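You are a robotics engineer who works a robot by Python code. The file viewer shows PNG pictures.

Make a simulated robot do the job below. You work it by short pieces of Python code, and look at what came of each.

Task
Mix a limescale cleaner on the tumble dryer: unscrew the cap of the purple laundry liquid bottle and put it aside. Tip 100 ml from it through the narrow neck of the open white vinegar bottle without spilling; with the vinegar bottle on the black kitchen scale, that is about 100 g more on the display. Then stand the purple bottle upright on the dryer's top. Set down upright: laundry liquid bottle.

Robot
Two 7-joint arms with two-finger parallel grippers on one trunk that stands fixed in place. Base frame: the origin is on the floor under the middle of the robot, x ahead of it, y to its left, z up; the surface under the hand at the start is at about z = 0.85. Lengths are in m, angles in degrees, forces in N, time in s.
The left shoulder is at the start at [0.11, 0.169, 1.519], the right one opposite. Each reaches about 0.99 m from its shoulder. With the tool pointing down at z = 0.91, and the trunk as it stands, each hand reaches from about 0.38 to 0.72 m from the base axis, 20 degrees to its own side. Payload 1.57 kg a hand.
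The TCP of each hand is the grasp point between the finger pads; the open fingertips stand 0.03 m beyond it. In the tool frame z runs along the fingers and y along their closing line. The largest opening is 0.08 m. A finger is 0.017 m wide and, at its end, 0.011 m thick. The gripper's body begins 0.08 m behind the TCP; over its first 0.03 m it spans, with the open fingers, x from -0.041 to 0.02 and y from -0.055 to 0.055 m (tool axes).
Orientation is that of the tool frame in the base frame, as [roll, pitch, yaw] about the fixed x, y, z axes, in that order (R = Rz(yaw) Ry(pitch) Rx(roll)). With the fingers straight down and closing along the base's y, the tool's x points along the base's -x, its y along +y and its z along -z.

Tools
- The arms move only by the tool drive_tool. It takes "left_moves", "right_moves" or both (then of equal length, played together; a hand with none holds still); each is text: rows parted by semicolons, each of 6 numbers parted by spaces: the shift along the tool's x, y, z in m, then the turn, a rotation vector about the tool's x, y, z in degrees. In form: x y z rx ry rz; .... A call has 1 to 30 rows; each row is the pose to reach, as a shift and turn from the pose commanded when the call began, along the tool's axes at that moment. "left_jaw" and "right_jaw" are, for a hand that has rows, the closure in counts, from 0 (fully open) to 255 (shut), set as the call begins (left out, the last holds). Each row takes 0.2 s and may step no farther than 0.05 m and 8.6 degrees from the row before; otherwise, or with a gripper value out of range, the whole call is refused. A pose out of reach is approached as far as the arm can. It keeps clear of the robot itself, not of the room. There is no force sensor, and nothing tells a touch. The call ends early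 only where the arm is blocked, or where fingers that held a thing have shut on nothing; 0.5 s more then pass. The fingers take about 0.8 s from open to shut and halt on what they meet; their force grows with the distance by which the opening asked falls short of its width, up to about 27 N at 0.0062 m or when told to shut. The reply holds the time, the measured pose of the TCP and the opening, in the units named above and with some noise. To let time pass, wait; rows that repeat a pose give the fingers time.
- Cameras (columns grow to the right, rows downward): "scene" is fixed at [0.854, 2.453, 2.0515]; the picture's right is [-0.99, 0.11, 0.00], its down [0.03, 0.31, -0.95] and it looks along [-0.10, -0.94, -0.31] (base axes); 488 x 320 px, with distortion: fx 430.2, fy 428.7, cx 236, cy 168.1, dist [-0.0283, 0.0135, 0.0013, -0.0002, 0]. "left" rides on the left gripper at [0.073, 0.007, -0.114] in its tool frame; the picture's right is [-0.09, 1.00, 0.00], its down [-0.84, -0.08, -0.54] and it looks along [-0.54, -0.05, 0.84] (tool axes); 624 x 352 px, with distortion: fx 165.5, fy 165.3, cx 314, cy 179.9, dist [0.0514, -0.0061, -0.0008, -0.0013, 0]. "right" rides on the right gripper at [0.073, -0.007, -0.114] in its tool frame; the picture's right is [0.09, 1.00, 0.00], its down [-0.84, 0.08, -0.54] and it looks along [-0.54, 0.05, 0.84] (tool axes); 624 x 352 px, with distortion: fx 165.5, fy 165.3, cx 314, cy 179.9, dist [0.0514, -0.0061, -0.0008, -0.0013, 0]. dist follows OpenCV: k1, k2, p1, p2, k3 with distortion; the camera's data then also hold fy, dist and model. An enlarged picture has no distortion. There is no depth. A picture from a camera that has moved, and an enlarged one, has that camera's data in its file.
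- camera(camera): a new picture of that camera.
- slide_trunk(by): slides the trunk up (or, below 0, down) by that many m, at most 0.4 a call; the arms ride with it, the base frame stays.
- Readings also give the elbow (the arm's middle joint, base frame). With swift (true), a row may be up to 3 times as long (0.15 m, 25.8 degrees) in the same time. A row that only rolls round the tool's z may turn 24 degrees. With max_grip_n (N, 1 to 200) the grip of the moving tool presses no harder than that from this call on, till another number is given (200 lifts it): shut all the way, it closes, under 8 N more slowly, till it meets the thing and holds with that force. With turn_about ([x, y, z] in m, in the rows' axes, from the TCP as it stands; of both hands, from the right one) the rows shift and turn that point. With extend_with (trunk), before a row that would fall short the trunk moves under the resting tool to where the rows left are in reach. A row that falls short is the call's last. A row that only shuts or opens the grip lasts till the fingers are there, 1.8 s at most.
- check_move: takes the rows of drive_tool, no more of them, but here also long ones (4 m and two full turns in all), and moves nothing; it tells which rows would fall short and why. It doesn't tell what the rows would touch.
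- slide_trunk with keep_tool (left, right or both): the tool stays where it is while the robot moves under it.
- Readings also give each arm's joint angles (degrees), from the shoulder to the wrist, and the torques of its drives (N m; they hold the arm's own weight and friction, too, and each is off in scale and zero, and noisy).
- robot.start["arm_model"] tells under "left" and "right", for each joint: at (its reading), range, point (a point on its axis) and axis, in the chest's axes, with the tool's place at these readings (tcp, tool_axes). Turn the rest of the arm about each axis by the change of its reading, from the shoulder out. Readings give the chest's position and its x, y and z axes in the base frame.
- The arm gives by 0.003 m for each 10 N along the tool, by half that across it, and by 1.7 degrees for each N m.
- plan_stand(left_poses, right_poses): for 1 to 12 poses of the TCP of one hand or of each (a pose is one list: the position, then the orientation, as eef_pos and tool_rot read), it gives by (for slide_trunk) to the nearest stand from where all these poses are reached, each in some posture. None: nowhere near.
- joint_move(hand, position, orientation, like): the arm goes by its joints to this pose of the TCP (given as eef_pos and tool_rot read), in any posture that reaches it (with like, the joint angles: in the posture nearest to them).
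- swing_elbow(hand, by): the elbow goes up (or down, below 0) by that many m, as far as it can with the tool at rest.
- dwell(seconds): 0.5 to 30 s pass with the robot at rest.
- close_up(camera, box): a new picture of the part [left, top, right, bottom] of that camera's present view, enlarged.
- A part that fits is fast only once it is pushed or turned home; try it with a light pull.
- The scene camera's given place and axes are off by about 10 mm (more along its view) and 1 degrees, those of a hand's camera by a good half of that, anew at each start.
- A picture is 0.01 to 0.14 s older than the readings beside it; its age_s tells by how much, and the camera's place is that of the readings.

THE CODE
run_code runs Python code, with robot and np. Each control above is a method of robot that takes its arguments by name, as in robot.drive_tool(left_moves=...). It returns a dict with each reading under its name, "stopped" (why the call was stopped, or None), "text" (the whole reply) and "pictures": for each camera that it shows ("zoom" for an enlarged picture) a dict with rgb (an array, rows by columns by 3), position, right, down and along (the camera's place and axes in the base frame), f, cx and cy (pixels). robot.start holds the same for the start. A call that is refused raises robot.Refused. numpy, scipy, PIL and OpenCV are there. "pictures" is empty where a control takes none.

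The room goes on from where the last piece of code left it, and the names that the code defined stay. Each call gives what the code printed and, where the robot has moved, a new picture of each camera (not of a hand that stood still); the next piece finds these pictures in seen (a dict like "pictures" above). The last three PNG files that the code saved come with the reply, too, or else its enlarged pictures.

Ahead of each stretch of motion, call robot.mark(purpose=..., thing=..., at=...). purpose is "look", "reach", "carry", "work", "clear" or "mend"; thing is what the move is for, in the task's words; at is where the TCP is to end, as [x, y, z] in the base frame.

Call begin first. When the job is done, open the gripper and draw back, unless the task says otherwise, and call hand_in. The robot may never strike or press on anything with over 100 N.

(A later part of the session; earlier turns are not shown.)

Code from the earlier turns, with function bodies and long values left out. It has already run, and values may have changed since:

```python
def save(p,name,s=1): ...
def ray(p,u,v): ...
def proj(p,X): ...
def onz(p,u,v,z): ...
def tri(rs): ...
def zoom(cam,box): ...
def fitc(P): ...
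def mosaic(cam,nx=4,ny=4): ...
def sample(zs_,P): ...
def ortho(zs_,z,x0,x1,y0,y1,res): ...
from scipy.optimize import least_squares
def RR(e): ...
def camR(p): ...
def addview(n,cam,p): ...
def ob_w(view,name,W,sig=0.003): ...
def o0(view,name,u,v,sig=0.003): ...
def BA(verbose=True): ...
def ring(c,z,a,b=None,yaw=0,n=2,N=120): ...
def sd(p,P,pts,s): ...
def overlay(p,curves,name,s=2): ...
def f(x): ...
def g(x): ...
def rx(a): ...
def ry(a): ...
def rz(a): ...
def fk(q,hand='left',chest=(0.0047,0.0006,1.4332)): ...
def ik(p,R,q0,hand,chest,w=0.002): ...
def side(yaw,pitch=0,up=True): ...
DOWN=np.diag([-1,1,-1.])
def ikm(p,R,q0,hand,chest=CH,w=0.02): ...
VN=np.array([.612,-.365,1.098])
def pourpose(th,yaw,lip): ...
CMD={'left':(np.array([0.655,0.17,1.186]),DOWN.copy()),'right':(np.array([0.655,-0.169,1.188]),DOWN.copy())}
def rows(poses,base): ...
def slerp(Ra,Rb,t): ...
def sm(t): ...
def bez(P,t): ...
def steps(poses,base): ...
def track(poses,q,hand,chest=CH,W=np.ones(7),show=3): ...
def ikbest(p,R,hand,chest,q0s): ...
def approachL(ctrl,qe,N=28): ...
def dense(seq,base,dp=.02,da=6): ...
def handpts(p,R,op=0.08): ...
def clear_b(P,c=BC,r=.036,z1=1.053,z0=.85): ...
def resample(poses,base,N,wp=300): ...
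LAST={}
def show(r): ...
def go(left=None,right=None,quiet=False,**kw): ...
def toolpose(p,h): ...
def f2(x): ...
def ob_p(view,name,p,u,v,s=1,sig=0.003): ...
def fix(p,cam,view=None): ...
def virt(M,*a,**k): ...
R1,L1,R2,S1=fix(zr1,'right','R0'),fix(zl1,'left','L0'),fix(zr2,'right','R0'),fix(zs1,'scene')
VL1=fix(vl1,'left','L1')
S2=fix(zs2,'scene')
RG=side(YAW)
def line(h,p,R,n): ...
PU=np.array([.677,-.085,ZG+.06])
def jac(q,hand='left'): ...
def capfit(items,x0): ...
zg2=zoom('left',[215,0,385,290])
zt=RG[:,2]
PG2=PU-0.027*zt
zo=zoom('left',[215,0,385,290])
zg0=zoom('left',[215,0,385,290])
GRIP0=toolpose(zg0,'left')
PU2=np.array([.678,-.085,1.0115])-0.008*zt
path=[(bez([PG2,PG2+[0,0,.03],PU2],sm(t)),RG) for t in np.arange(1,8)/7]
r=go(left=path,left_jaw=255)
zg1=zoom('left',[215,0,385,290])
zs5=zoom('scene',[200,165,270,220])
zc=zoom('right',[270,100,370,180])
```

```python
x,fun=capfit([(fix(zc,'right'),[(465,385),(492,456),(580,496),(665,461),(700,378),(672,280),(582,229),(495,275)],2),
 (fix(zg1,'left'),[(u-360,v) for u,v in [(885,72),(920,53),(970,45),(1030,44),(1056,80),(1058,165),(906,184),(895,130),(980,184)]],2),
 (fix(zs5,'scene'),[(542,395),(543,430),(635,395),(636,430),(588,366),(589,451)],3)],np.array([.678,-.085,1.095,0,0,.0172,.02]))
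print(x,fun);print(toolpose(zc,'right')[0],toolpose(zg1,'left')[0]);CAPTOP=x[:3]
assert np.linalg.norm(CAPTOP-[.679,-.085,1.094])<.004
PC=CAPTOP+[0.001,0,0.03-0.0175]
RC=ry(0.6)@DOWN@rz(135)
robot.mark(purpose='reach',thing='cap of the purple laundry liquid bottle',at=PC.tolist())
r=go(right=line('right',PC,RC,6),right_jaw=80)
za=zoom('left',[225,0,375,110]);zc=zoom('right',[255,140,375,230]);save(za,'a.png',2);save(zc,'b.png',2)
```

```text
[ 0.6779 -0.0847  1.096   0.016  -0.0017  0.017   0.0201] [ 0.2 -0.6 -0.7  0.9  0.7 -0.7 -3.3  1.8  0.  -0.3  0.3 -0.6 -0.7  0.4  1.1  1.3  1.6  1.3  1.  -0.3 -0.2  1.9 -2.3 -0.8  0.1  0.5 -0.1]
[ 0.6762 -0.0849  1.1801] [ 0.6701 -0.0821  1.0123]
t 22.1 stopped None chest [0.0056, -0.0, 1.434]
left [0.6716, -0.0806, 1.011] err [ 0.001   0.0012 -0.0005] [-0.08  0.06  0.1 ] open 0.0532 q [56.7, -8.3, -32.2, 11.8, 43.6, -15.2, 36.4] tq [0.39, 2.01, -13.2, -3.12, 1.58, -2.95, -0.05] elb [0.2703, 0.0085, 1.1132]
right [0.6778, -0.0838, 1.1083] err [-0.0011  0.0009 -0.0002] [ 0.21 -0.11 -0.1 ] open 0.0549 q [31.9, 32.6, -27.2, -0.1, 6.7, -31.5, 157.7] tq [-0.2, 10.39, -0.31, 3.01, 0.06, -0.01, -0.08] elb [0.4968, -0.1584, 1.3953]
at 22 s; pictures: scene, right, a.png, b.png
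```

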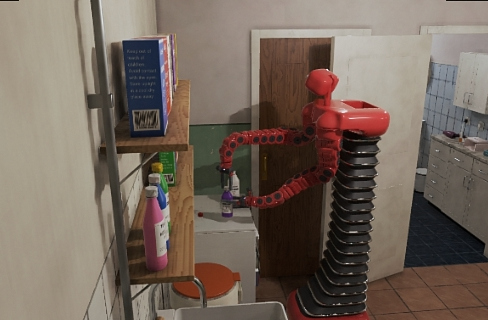

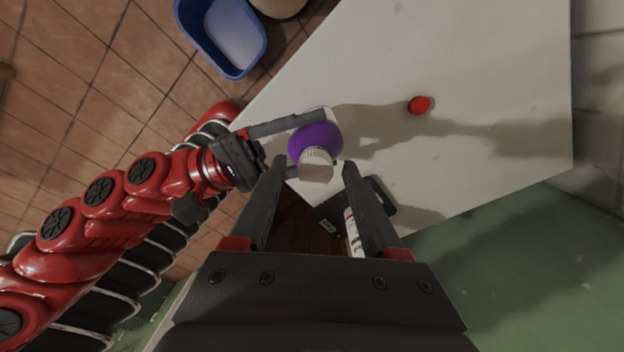

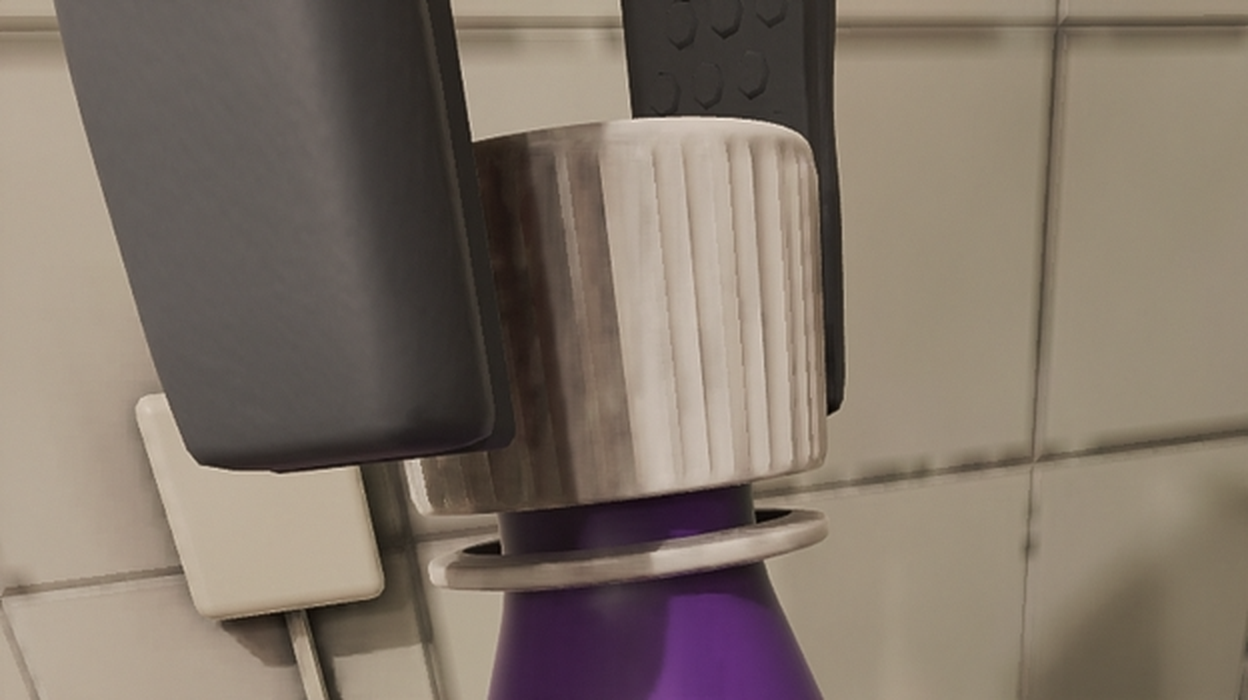

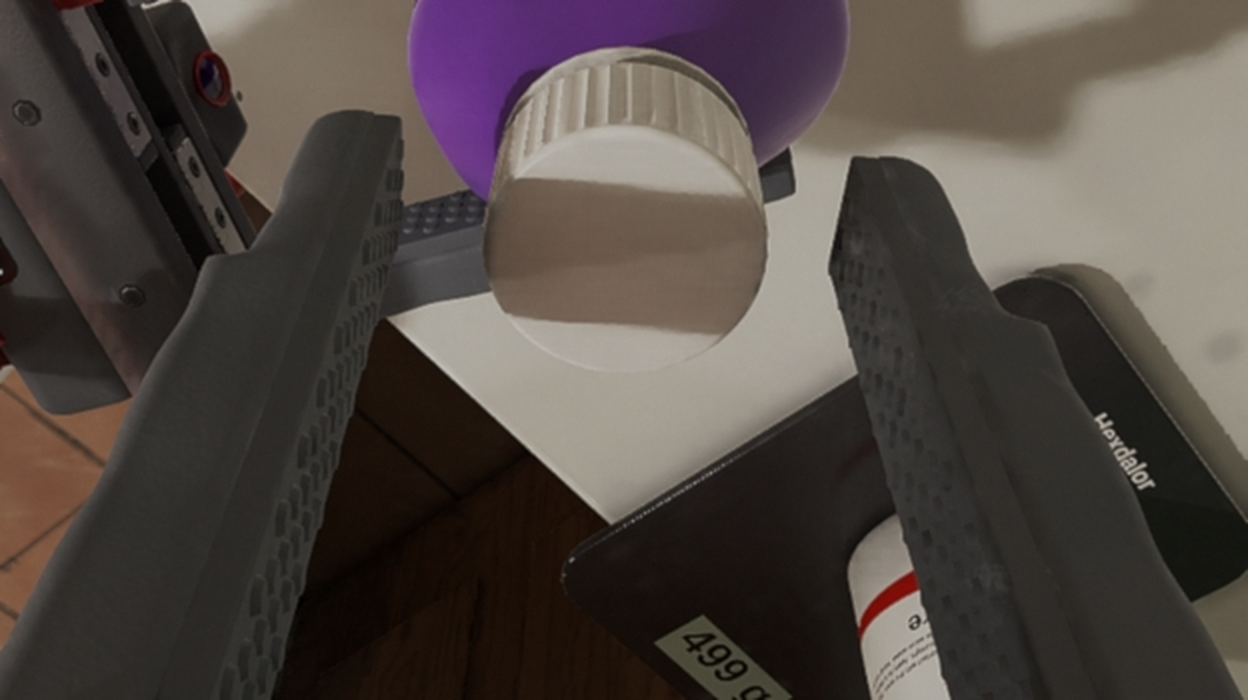

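```python
r=go(right=[CMD['right']],right_jaw=255)
zc0=zoom('right',[265,135,365,205]);za0=zoom('left',[215,0,385,290])
robot.mark(purpose='work',thing='cap of the purple laundry liquid bottle',at=(PC+[0,0,.0025]).tolist())
def scr(a): return (PC+np.array([0,0,.0028*a/360]),RC@rz(-a))
try:
    r=go(right=[scr(a) for a in (8,22,40,60,80,100)])
except robot.Refused as e:
    print(e); r=go(right=[(PC,scr(a)[1]) for a in (8,22,40,60,80,100)])
zc1=zoom('right',[265,135,365,205]);za1=zoom('left',[215,0,385,290])
save(np.hstack([zc0['rgb'],zc1['rgb']]),'a.png',1.2);save(np.hstack([za0['rgb'][:,150:480],za1['rgb'][:,150:480]]),'b.png',2)
```

```text
t 23.5 stopped None chest [0.0056, -0.0001, 1.4339]
left [0.6714, -0.0806, 1.0109] err [ 0.0008  0.0012 -0.0006] [-0.19  0.06  0.1 ] open 0.0532 q [56.7, -8.3, -32.2, 11.8, 43.6, -15.3, 36.4] tq [0.59, 2.7, -14.59, -4.46, 1.69, -3.44, -0.08] elb [0.2703, 0.0085, 1.1132]
right [0.6774, -0.084, 1.1083] err [-0.0015  0.0007 -0.0002] [-0.14  0.11  0.1 ] open 0.0325 q [31.7, 32.7, -27.1, -0.1, 6.6, -31.5, 157.8] tq [-0.75, 8.68, -0.76, 1.77, 0.15, -0.56, -0.09] elb [0.4976, -0.1589, 1.3942]
t 25.4 stopped None chest [0.0056, -0.0, 1.4339]
left [0.6695, -0.0814, 1.0116] err [-0.0011  0.0004  0.0001] [ 0.58 -0.15  0.2 ] open 0.0532 q [56.5, -8.3, -32.3, 11.8, 43.6, -15.2, 35.8] tq [1.1, 2.65, -16.93, -4.2, 2.7, -4.29, 0.28] elb [0.2697, 0.007, 1.1108]
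right [0.6766, -0.0856, 1.1097] err [-0.0023 -0.0009  0.0004] [-0.63 -0.28 -0.2 ] open 0.0325 q [32.2, 32.0, -27.6, 0.7, 4.5, -32.2, 58.4] tq [-0.46, 6.02, -1.21, -0.97, 0.46, -1.42, -0.18] elb [0.4973, -0.1622, 1.3883]
at 25 s; pictures: scene, right, left, a.png, b.png
```

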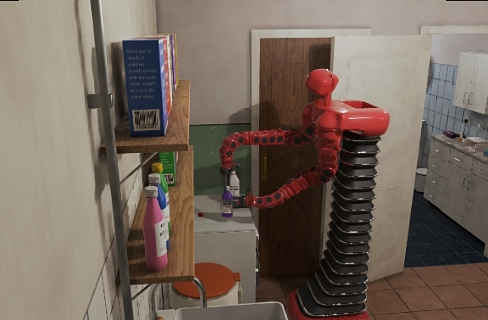

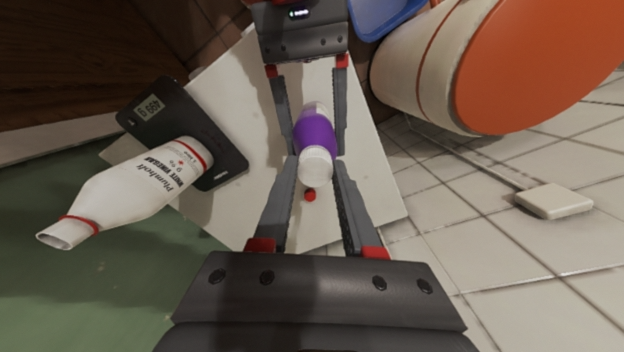

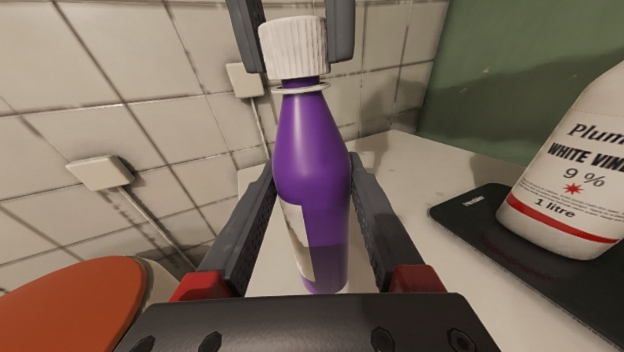

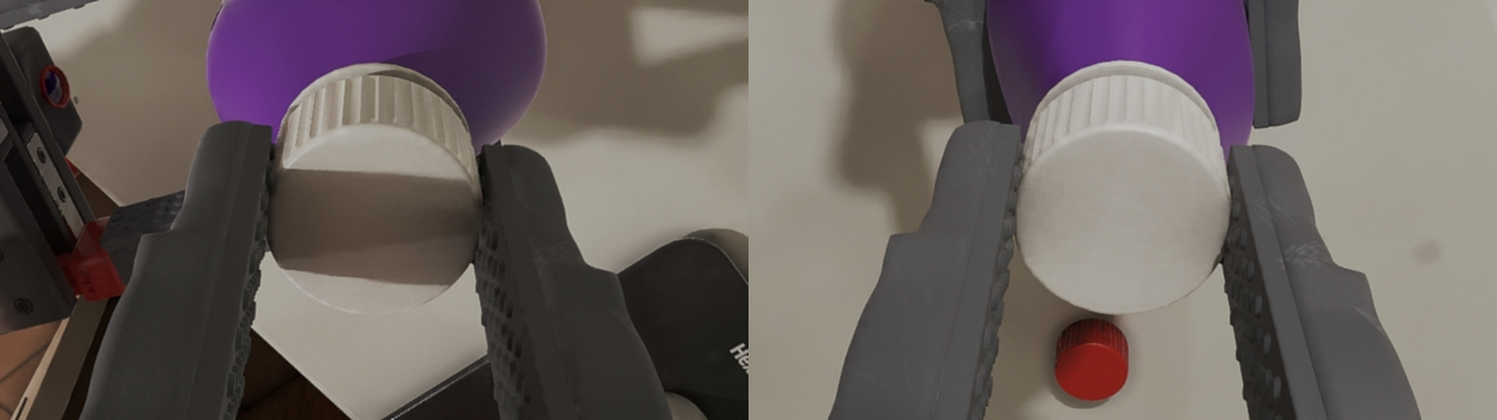

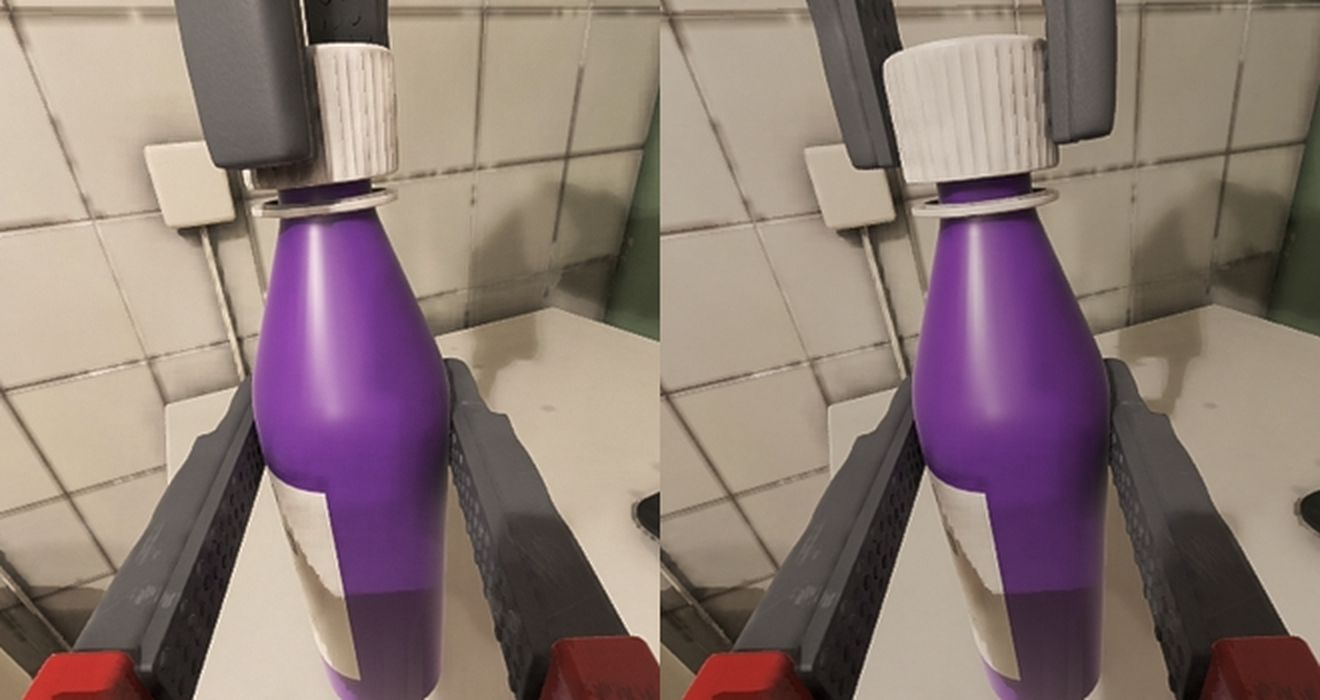

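```python
MR2=mosaic('right');addview('R2','right',MR2[0])
def scr(a): return (PC+np.array([0,0,.0048*a/360]),RC@rz(-a))
r=go(right=[scr(a) for a in (114,134,155,176,197,218,239,260,281,300,315,324)])
zc1=zoom('right',[265,135,365,205]);za2=zoom('left',[215,0,385,290])
save(np.hstack([zc0['rgb'],zc1['rgb']]),'a.png',1.2);save(np.hstack([za1['rgb'][:,150:480],za2['rgb'][:,150:480]]),'b.png',2)
```

```text
t 28.3 stopped None chest [0.0056, -0.0, 1.4339]
left [0.6697, -0.0816, 1.0118] err [-0.0009  0.0002  0.0003] [-0.02 -0.1   0.1 ] open 0.0532 q [56.7, -8.3, -32.2, 11.8, 43.7, -15.3, 36.2] tq [0.89, 3.49, -13.84, 0.26, 1.85, -2.15, 0.06] elb [0.2706, 0.0084, 1.1124]
right [0.6784, -0.0842, 1.1132] err [-0.0005  0.0005  0.0004] [ 0.04 -0.19  0.1 ] open 0.0325 q [32.5, 31.9, -27.5, 1.0, 4.9, -32.5, -166.2] tq [0.08, 10.27, -0.91, 1.56, 0.0, -1.38, -0.13] elb [0.4958, -0.1605, 1.3896]
at 28 s; pictures: scene, right, left, a.png, b.png
```

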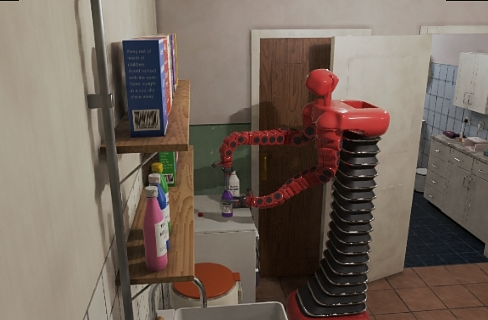

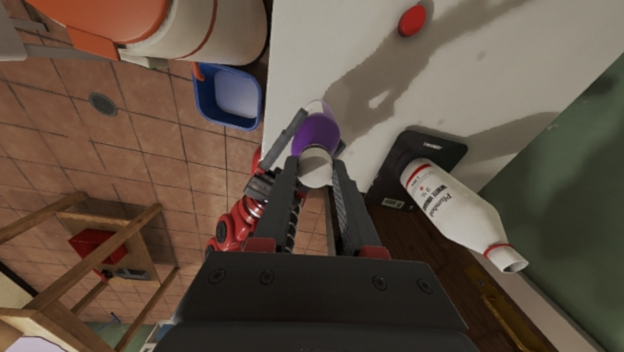

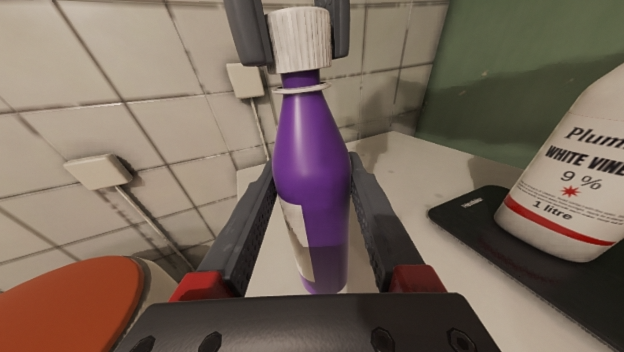

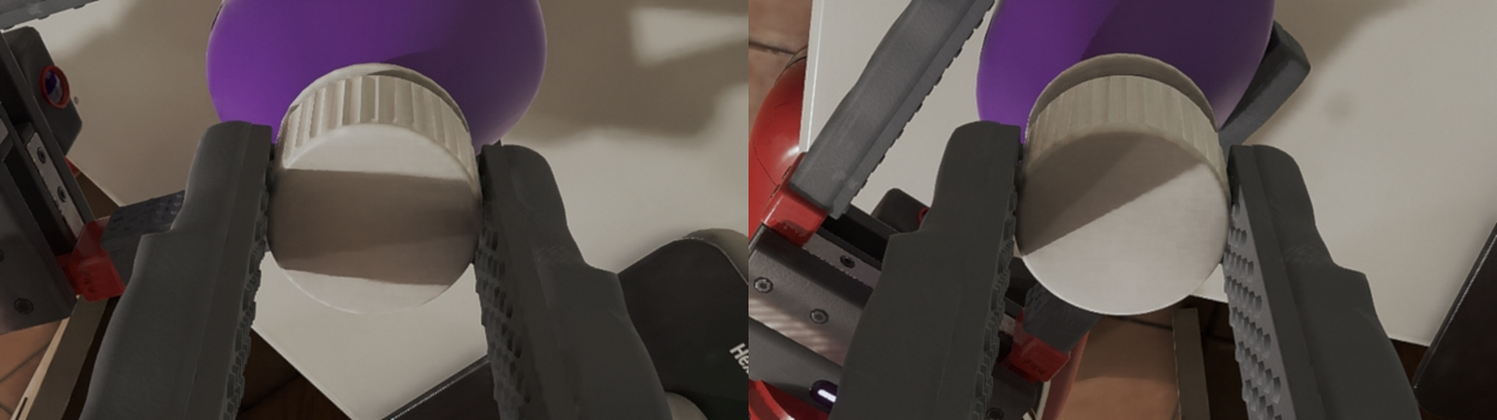

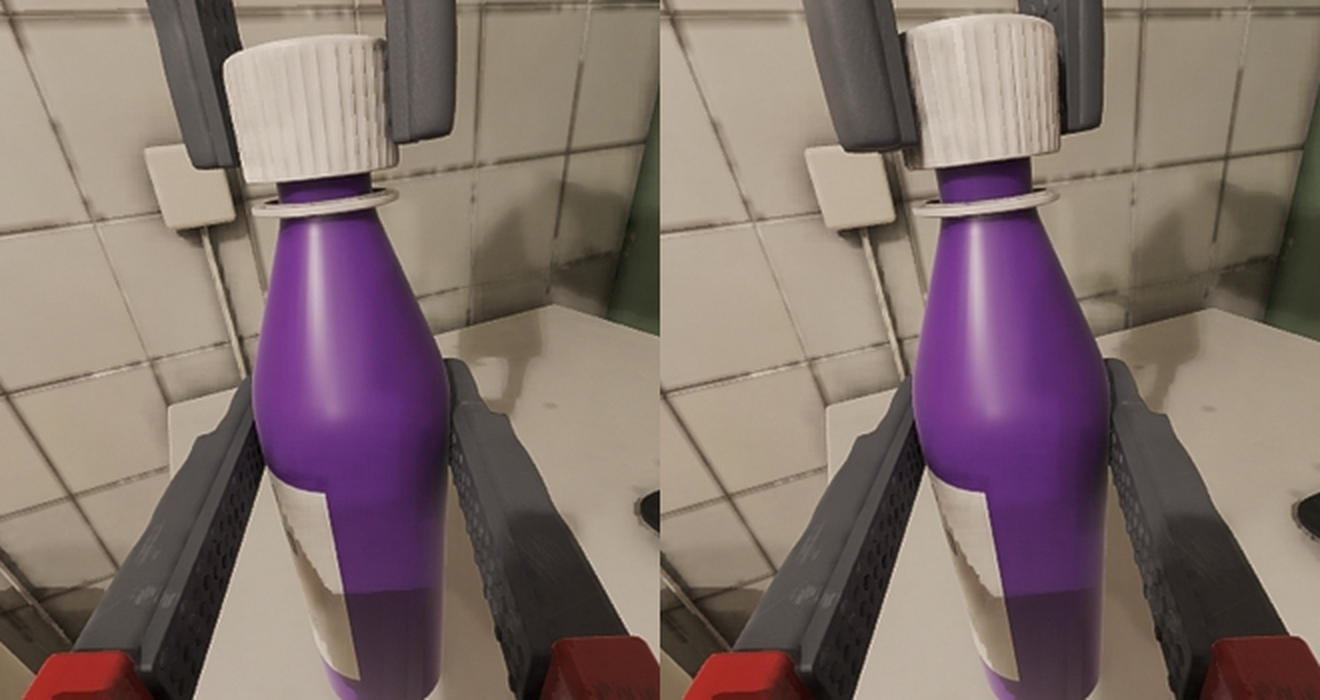

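```python
MR3=mosaic('right');addview('R3','right',MR3[0])
p,R=CMD['right']
r=go(right=[(p+[0,0,.002],R),(p+[0,0,.004],R)])
za3=zoom('left',[215,0,385,290])
save(np.hstack([za2['rgb'][:,150:480],za3['rgb'][:,150:480]]),'b.png',2)
```

```text
t 29.1 stopped None chest [0.0055, -0.0001, 1.434]
left [0.6698, -0.0816, 1.0118] err [-0.0008  0.0002  0.0003] [-0.07 -0.07  0.2 ] open 0.0532 q [56.7, -8.3, -32.2, 11.8, 43.7, -15.3, 36.3] tq [0.57, 2.62, -13.23, -1.79, 1.61, -2.28, 0.04] elb [0.2706, 0.0084, 1.1124]
right [0.677, -0.0862, 1.1156] err [-0.0019 -0.0015 -0.0012] [ 0.04 -0.19 -0.  ] open 0.0325 q [32.6, 31.9, -27.5, 1.2, 5.0, -32.8, -166.1] tq [-1.06, 10.34, -0.71, 2.57, 0.11, -0.76, -0.1] elb [0.5003, -0.1611, 1.3918]
at 29 s; pictures: scene, right, left, b.png
```

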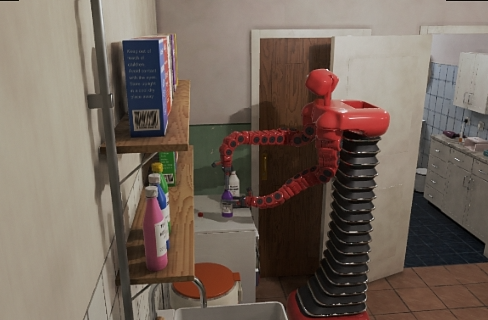

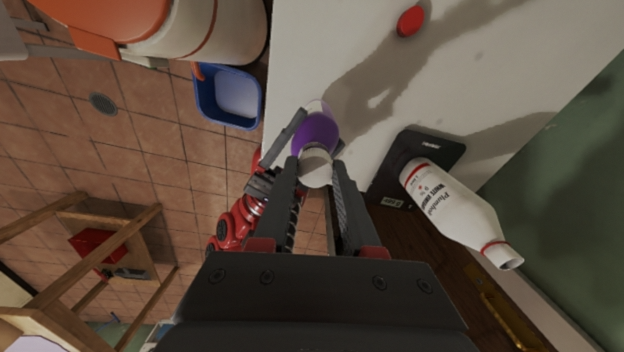

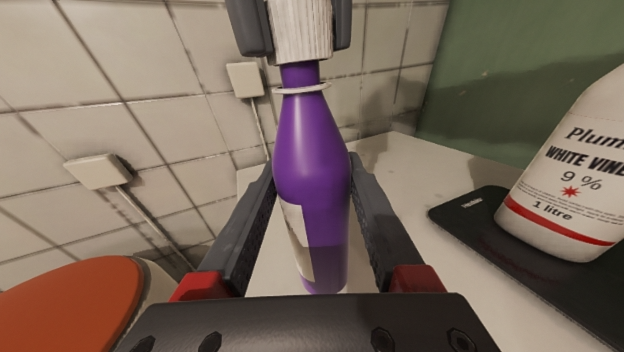

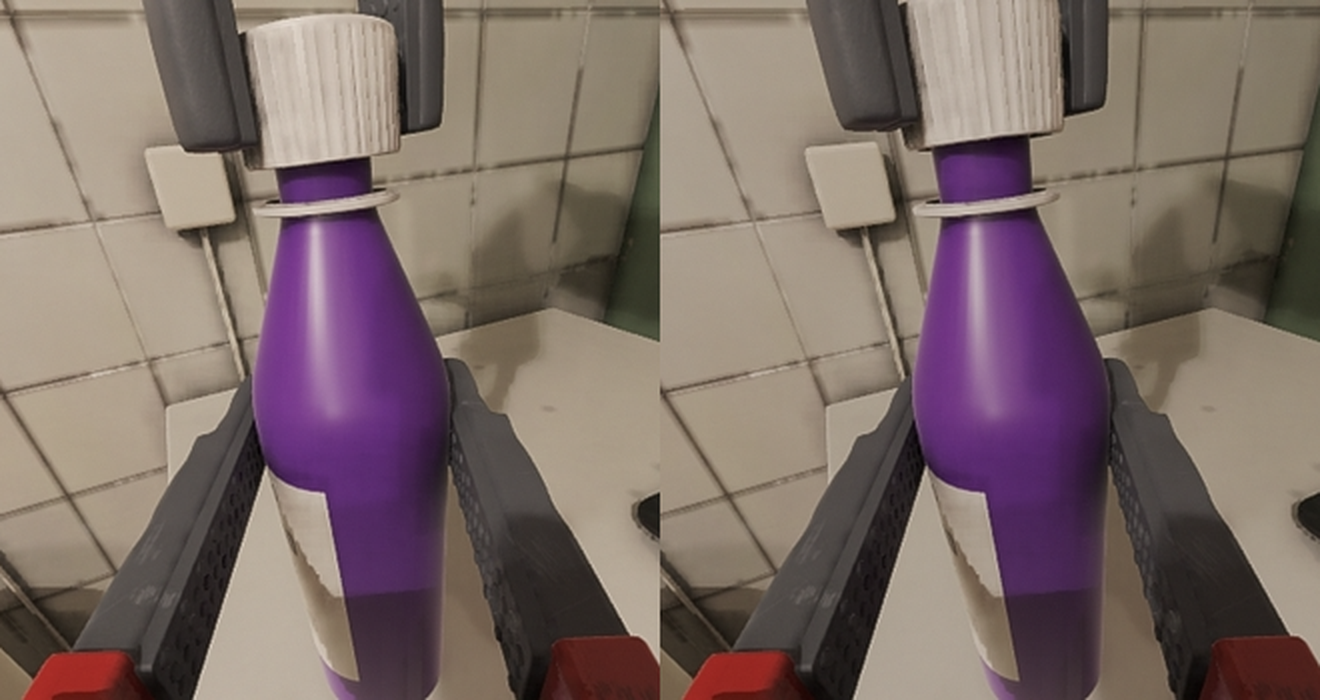

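```python
p,R=CMD['right'];PL=np.array([.665,-.215,.8836]);RL=rz(168)@DOWN
top=p+[0,0,.02]
path=[(p+[0,0,.008],R),(top,R)]
n=16
for t in np.arange(1,n+1)/n:
    u=np.sin(t*np.pi/2)*0.6+0.4*sm(t)
    path.append((bez([top,top+[0,0,.035],[.668,-.225,1.20],[.665,-.215,1.10],[.665,-.215,1.0],PL],u),slerp(R,RL,sm(t*1.5))))
print(steps(path,CMD['right']))
cl=[(round(clear_b(handpts(*a,.033),np.array([.678,-.085]),.036,1.05,.89),3),round(clear_b(handpts(*a,.033),VN[:2],.042,1.1),3)) for a in path]
for a,c in zip(path,cl): print(a[0],c)
qs=track(path,LAST['r']['right_joint angles'],'right',show=4)
print('arm-vinegar',min(clear_b(fk(q,'right')[2],VN[:2],.042,1.1) for q in qs))
c=robot.check_move(right_moves=rows(path,CMD['right']))['text'];print(c)
assert c=='every row is in reach' and min(map(min,cl))>.025 and min(clear_b(fk(q,'right')[2],VN[:2],.042,1.1) for q in qs)>.08
robot.mark(purpose='carry',thing='cap of the purple laundry liquid bottle',at=PL.tolist())
r=go(right=path)
save(zoom('left',[225,0,375,110]),'a.png',2);save(zoom('left',[350,150,520,300]),'b.png',2)
```

```text
(np.float64(0.03466567357608365), np.float64(2.9427762936144184))
[ 0.6789 -0.0847  1.1248] (np.float64(0.045), np.float64(0.206))
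[ 0.6789 -0.0847  1.1368] (np.float64(0.057), np.float64(0.213))
[ 0.6785 -0.0896  1.1473] (np.float64(0.067), np.float64(0.211))
[ 0.6773 -0.1036  1.1565] (np.float64(0.076), np.float64(0.199))
[ 0.6756 -0.1241  1.1616] (np.float64(0.082), np.float64(0.179))
[ 0.6735 -0.1471  1.1601] (np.float64(0.08), np.float64(0.157))
[ 0.6713 -0.1689  1.1505] (np.float64(0.073), np.float64(0.134))
[ 0.6694 -0.1868  1.1325] (np.float64(0.064), np.float64(0.114))
[ 0.6678 -0.1998  1.1072] (np.float64(0.057), np.float64(0.102))
[ 0.6666 -0.208   1.0764] (np.float64(0.058), np.float64(0.086))
[ 0.6658 -0.2124  1.0425] (np.float64(0.062), np.float64(0.066))
[ 0.6654 -0.2143  1.0078] (np.float64(0.052), np.float64(0.06))
[ 0.6651 -0.2149  0.9747] (np.float64(0.037), np.float64(0.059))
[ 0.665  -0.215   0.9448] (np.float64(0.037), np.float64(0.059))
[ 0.665  -0.215   0.9195] (np.float64(0.037), np.float64(0.059))
[ 0.665  -0.215   0.9002] (np.float64(0.037), np.float64(0.059))
[ 0.665  -0.215   0.8879] (np.float64(0.037), np.float64(0.059))
[ 0.665  -0.215   0.8836] (np.float64(0.037), np.float64(0.059))
0 [ 0.6789 -0.0847  1.1248] [  30.   32.  -26.    1.    5.  -33. -167.] 0.0 [ 0.5008 -0.1583  1.3951]
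4 [ 0.6756 -0.1241  1.1616] [  37.   32.  -28.    3.    6.  -36. -165.] 0.0 [ 0.4932 -0.1899  1.4081]
8 [ 0.6678 -0.1998  1.1072] [  50.   31.  -31.    2.    2.  -33. -161.] 0.0 [ 0.478  -0.2426  1.3764]
12 [ 0.6651 -0.2149  0.9747] [  42.   28.  -25.   -2.   -6.  -25. -159.] 0.0 [ 0.4881 -0.2416  1.3044]
16 [ 0.665  -0.215   0.8879] [  22.   23.  -11.    0.   -8.  -24. -167.] 0.001 [ 0.4909 -0.2185  1.2276]
17 [ 0.665  -0.215   0.8836] [  20.   23.  -10.    1.   -7.  -24. -168.] 0.0 [ 0.4913 -0.2161  1.224 ]
arm-vinegar 0.11708031558089654
every row is in reach
t 33.9 stopped None chest [0.0054, -0.0003, 1.4342]
left [0.6701, -0.0818, 1.0116] err [-0.0005  0.      0.0001] [-0.08  0.06  0.1 ] open 0.0531 q [57.9, -8.7, -32.3, 11.7, 42.3, -15.5, 36.2] tq [0.13, 1.63, -13.23, -3.48, 1.53, -2.92, -0.02] elb [0.2688, 0.009, 1.1128]
right [0.6642, -0.2163, 0.8831] err [-0.0008 -0.0013 -0.0005] [-0.   0.   0.1] open 0.0325 q [24.9, 23.2, -12.8, -0.1, -9.3, -23.8, -165.7] tq [-1.07, 12.82, -3.11, 2.99, 0.0, 0.11, -0.07] elb [0.4891, -0.2246, 1.2327]
at 34 s; pictures: scene, right, left, a.png, b.png
```

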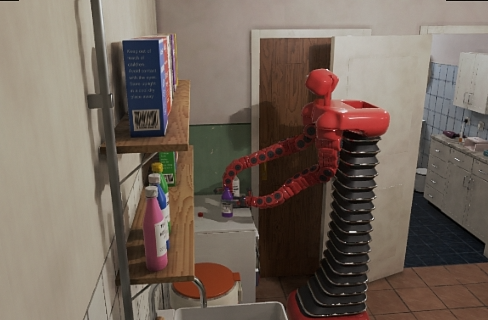

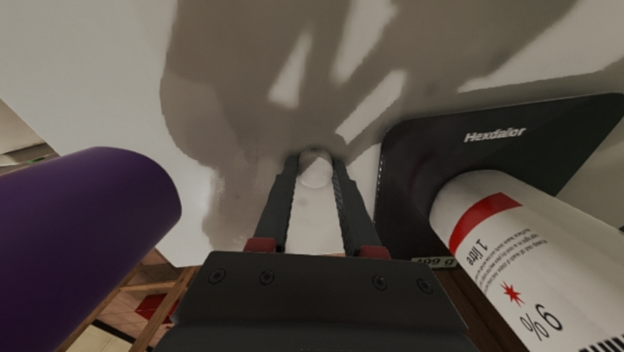

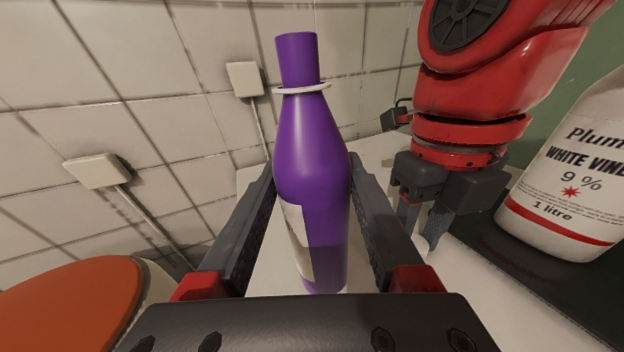

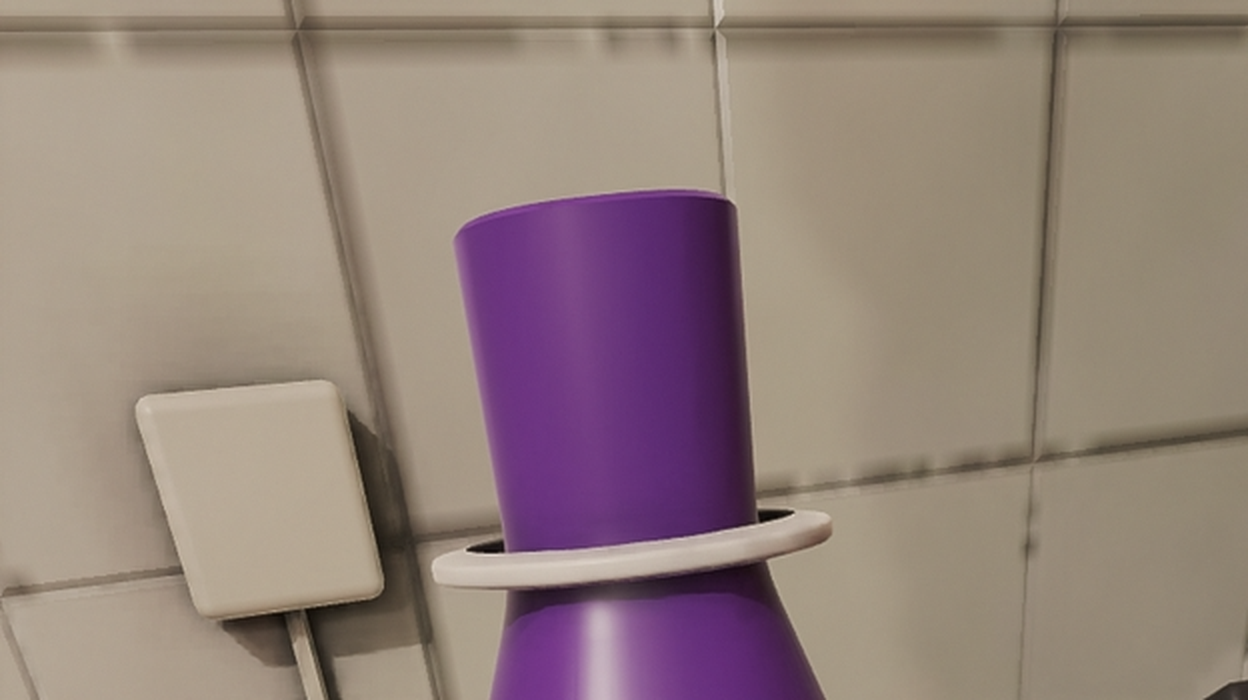

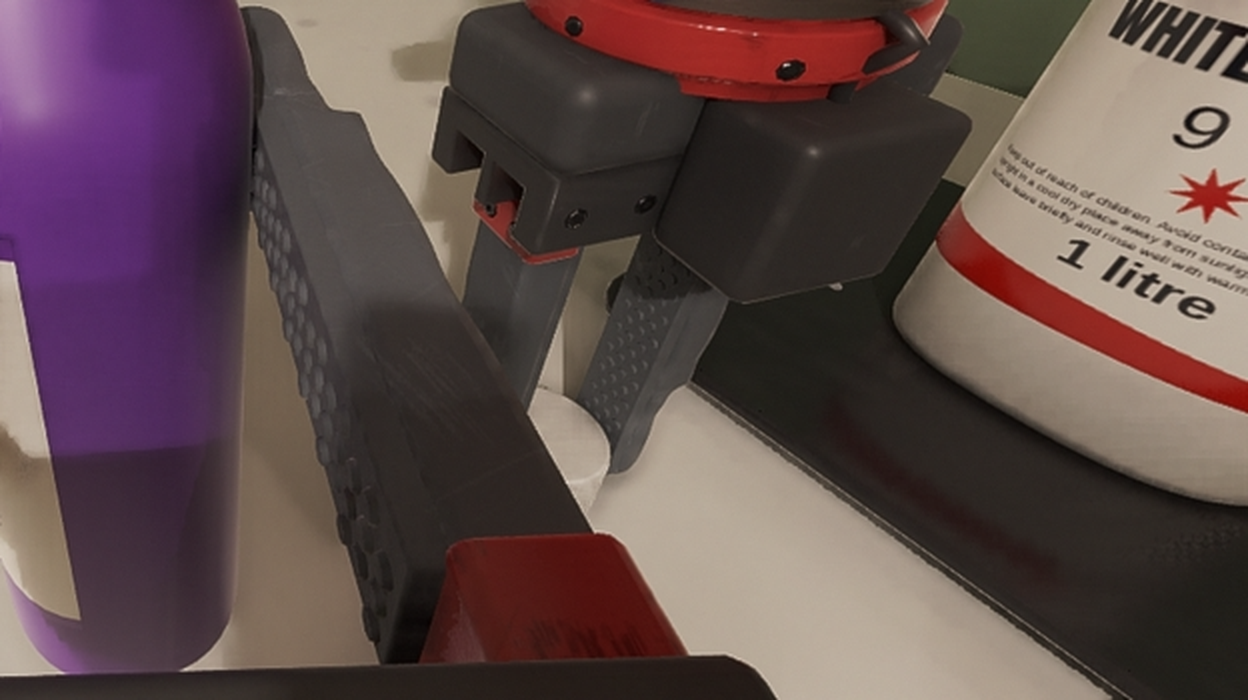

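```python
W_,e=tri([ray(VL1,1216,338),ray(S2,152/3,75/3)]);print('wall',W_,e)
PO=np.array([.635,-.43,1.19]);RO=rz(95)@DOWN
n=17;path=[]
for t in np.arange(1,n+1)/n:
    u=.5*t+.5*sm(t)
    path.append((bez([PL,PL+[0,0,.12],[.668,-.21,1.14],[.68,-.215,1.22],[.67,-.30,1.20],PO],u),slerp(RL,RO,sm((t-.35)/.65))))
print(steps(path,CMD['right']))
cl=[(round(clear_b(handpts(*a,.05),np.array([.678,-.085]),.036,1.05,.89),3),round(clear_b(handpts(*a,.05),VN[:2],.042,1.1),3)) for a in path]
print(min(map(min,cl)),min(handpts(*a)[:,1].min() for a in path))
qs=track(path,LAST['r']['right_joint angles'],'right',show=3)
print('arm min y',min(fk(q,'right')[2][:,1].min() for q in qs))
c=robot.check_move(right_moves=rows(path,CMD['right']))['text'];print(c)
assert c=='every row is in reach' and min(map(min,cl))>.025 and W_[1]<-.58
robot.mark(purpose='clear',thing='cap of the purple laundry liquid bottle',at=PO.tolist())
r=go(right=[CMD['right']],right_jaw=90,quiet=True);print(r['right_opening'])
r=go(right=path,right_jaw=0)
```

```text
wall [ 0.7167 -0.7297  0.9743] [0.0005, 0.0005]
(np.float64(0.036575377038171854), np.float64(9.882246955005268))
0.036 -0.5268173898874072
0 [ 0.665  -0.2149  0.9044] [  28.   25.  -15.   -1.   -9.  -24. -164.] 0.0 [ 0.4938 -0.2261  1.2487]
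3 [ 0.6662 -0.2145  0.9974] [  39.   32.  -24.   -6.    4.  -23. -160.] 0.0 [ 0.498  -0.2376  1.3446]
6 [ 0.6694 -0.2212  1.104 ] [  48.   35.  -30.   -3.   14.  -28. -157.] 0.0 [ 0.484  -0.2498  1.4114]
9 [ 0.6697 -0.2549  1.176 ] [  52.   37.  -29.   -1.   18.  -32. -140.] 0.0 [ 0.476  -0.275   1.4503]
12 [ 0.6594 -0.3256  1.1966] [  56.   37.  -26.   -0.   17.  -34. -118.] 0.0 [ 0.4638 -0.3198  1.4597]
15 [ 0.6407 -0.4082  1.1918] [  59.   37.  -23.   -1.   15.  -33. -109.] 0.0 [ 0.4499 -0.367   1.4613]
16 [ 0.635 -0.43   1.19 ] [  59.   37.  -22.   -2.   14.  -33. -110.] 0.0 [ 0.4466 -0.3791  1.4605]
arm min y -0.4299972770012088
every row is in reach
0.0517
Traceback (most recent call last):
  File "code32", line 17, in <module>
    r=go(right=path,right_jaw=0)
  File "code16", line 11, in go
    r=robot.drive_tool(**kw)
Refused: row 11 steps farther than a row can; nothing moved
at 35 s; pictures: scene, right, left
```

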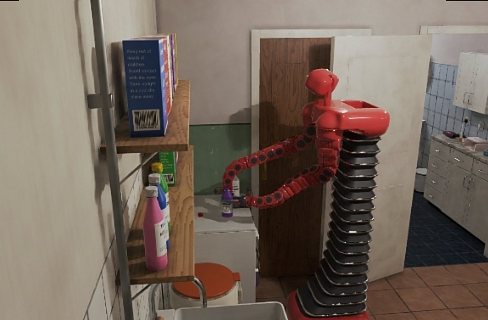

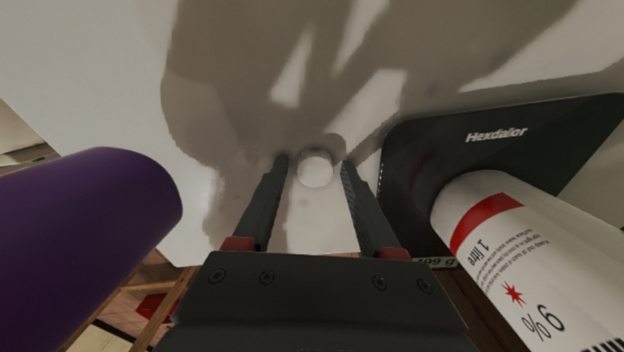

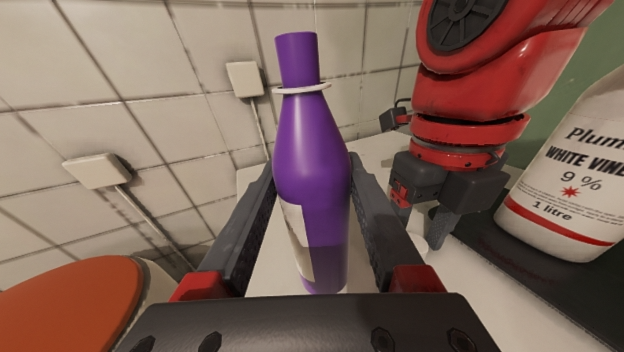

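```python
PO=np.array([.63,-.445,1.18]);RO=rz(97)@DOWN
n=20;path=[]
for t in np.arange(1,n+1)/n:
    u=.5*t+.5*sm(t)
    path.append((bez([PL,PL+[0,0,.12],[.668,-.21,1.14],[.68,-.215,1.22],[.67,-.30,1.20],PO],u),slerp(RL,RO,sm((t-.33)/.67))))
print(steps(path,CMD['right']))
cl=[(round(clear_b(handpts(*a,.072),np.array([.678,-.085]),.036,1.05,.89),3),round(clear_b(handpts(*a,.072),VN[:2],.042,1.1),3)) for a in path]
c=robot.check_move(right_moves=rows(path,CMD['right']))['text'];print(c,min(map(min,cl)))
assert c=='every row is in reach' and min(map(min,cl))>.025
r=go(right=path,right_jaw=25)
MR4=mosaic('right');addview('R4','right',MR4[0]);ML4=mosaic('left');addview('L4','left',ML4[0])
save(ortho(MR4,0.85,0.44,1.12,-0.64,0.06,0.0007),'a.png');save(ortho(MR3,0.85,0.44,1.12,-0.64,0.06,0.0007),'b.png');save(ortho(MR2,0.85,0.44,1.12,-0.64,0.06,0.0007),'c.png')
```

```text
(np.float64(0.03118207199700016), np.float64(7.925925063920755))
every row is in reach 0.037
t 39.6 stopped None chest [0.0058, -0.0015, 1.4337]
left [0.6702, -0.0819, 1.0116] err [-0.0004 -0.0001  0.0001] [-0.08  0.06  0.1 ] open 0.0531 q [57.8, -8.6, -32.3, 11.8, 42.4, -15.4, 36.3] tq [0.07, 1.56, -13.18, -3.5, 1.5, -2.95, -0.02] elb [0.2688, 0.009, 1.1128]
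right [0.6281, -0.445, 1.1791] err [-0.0019  0.     -0.0009] [0.27 0.24 0.2 ] open 0.0717 q [62.5, 33.6, -22.7, 2.5, 8.2, -35.8, -112.3] tq [-0.12, 11.76, -0.02, 3.36, -0.08, 0.14, -0.09] elb [0.4349, -0.3912, 1.4315]
at 40 s; pictures: scene, right, a.png, b.png, c.png
```

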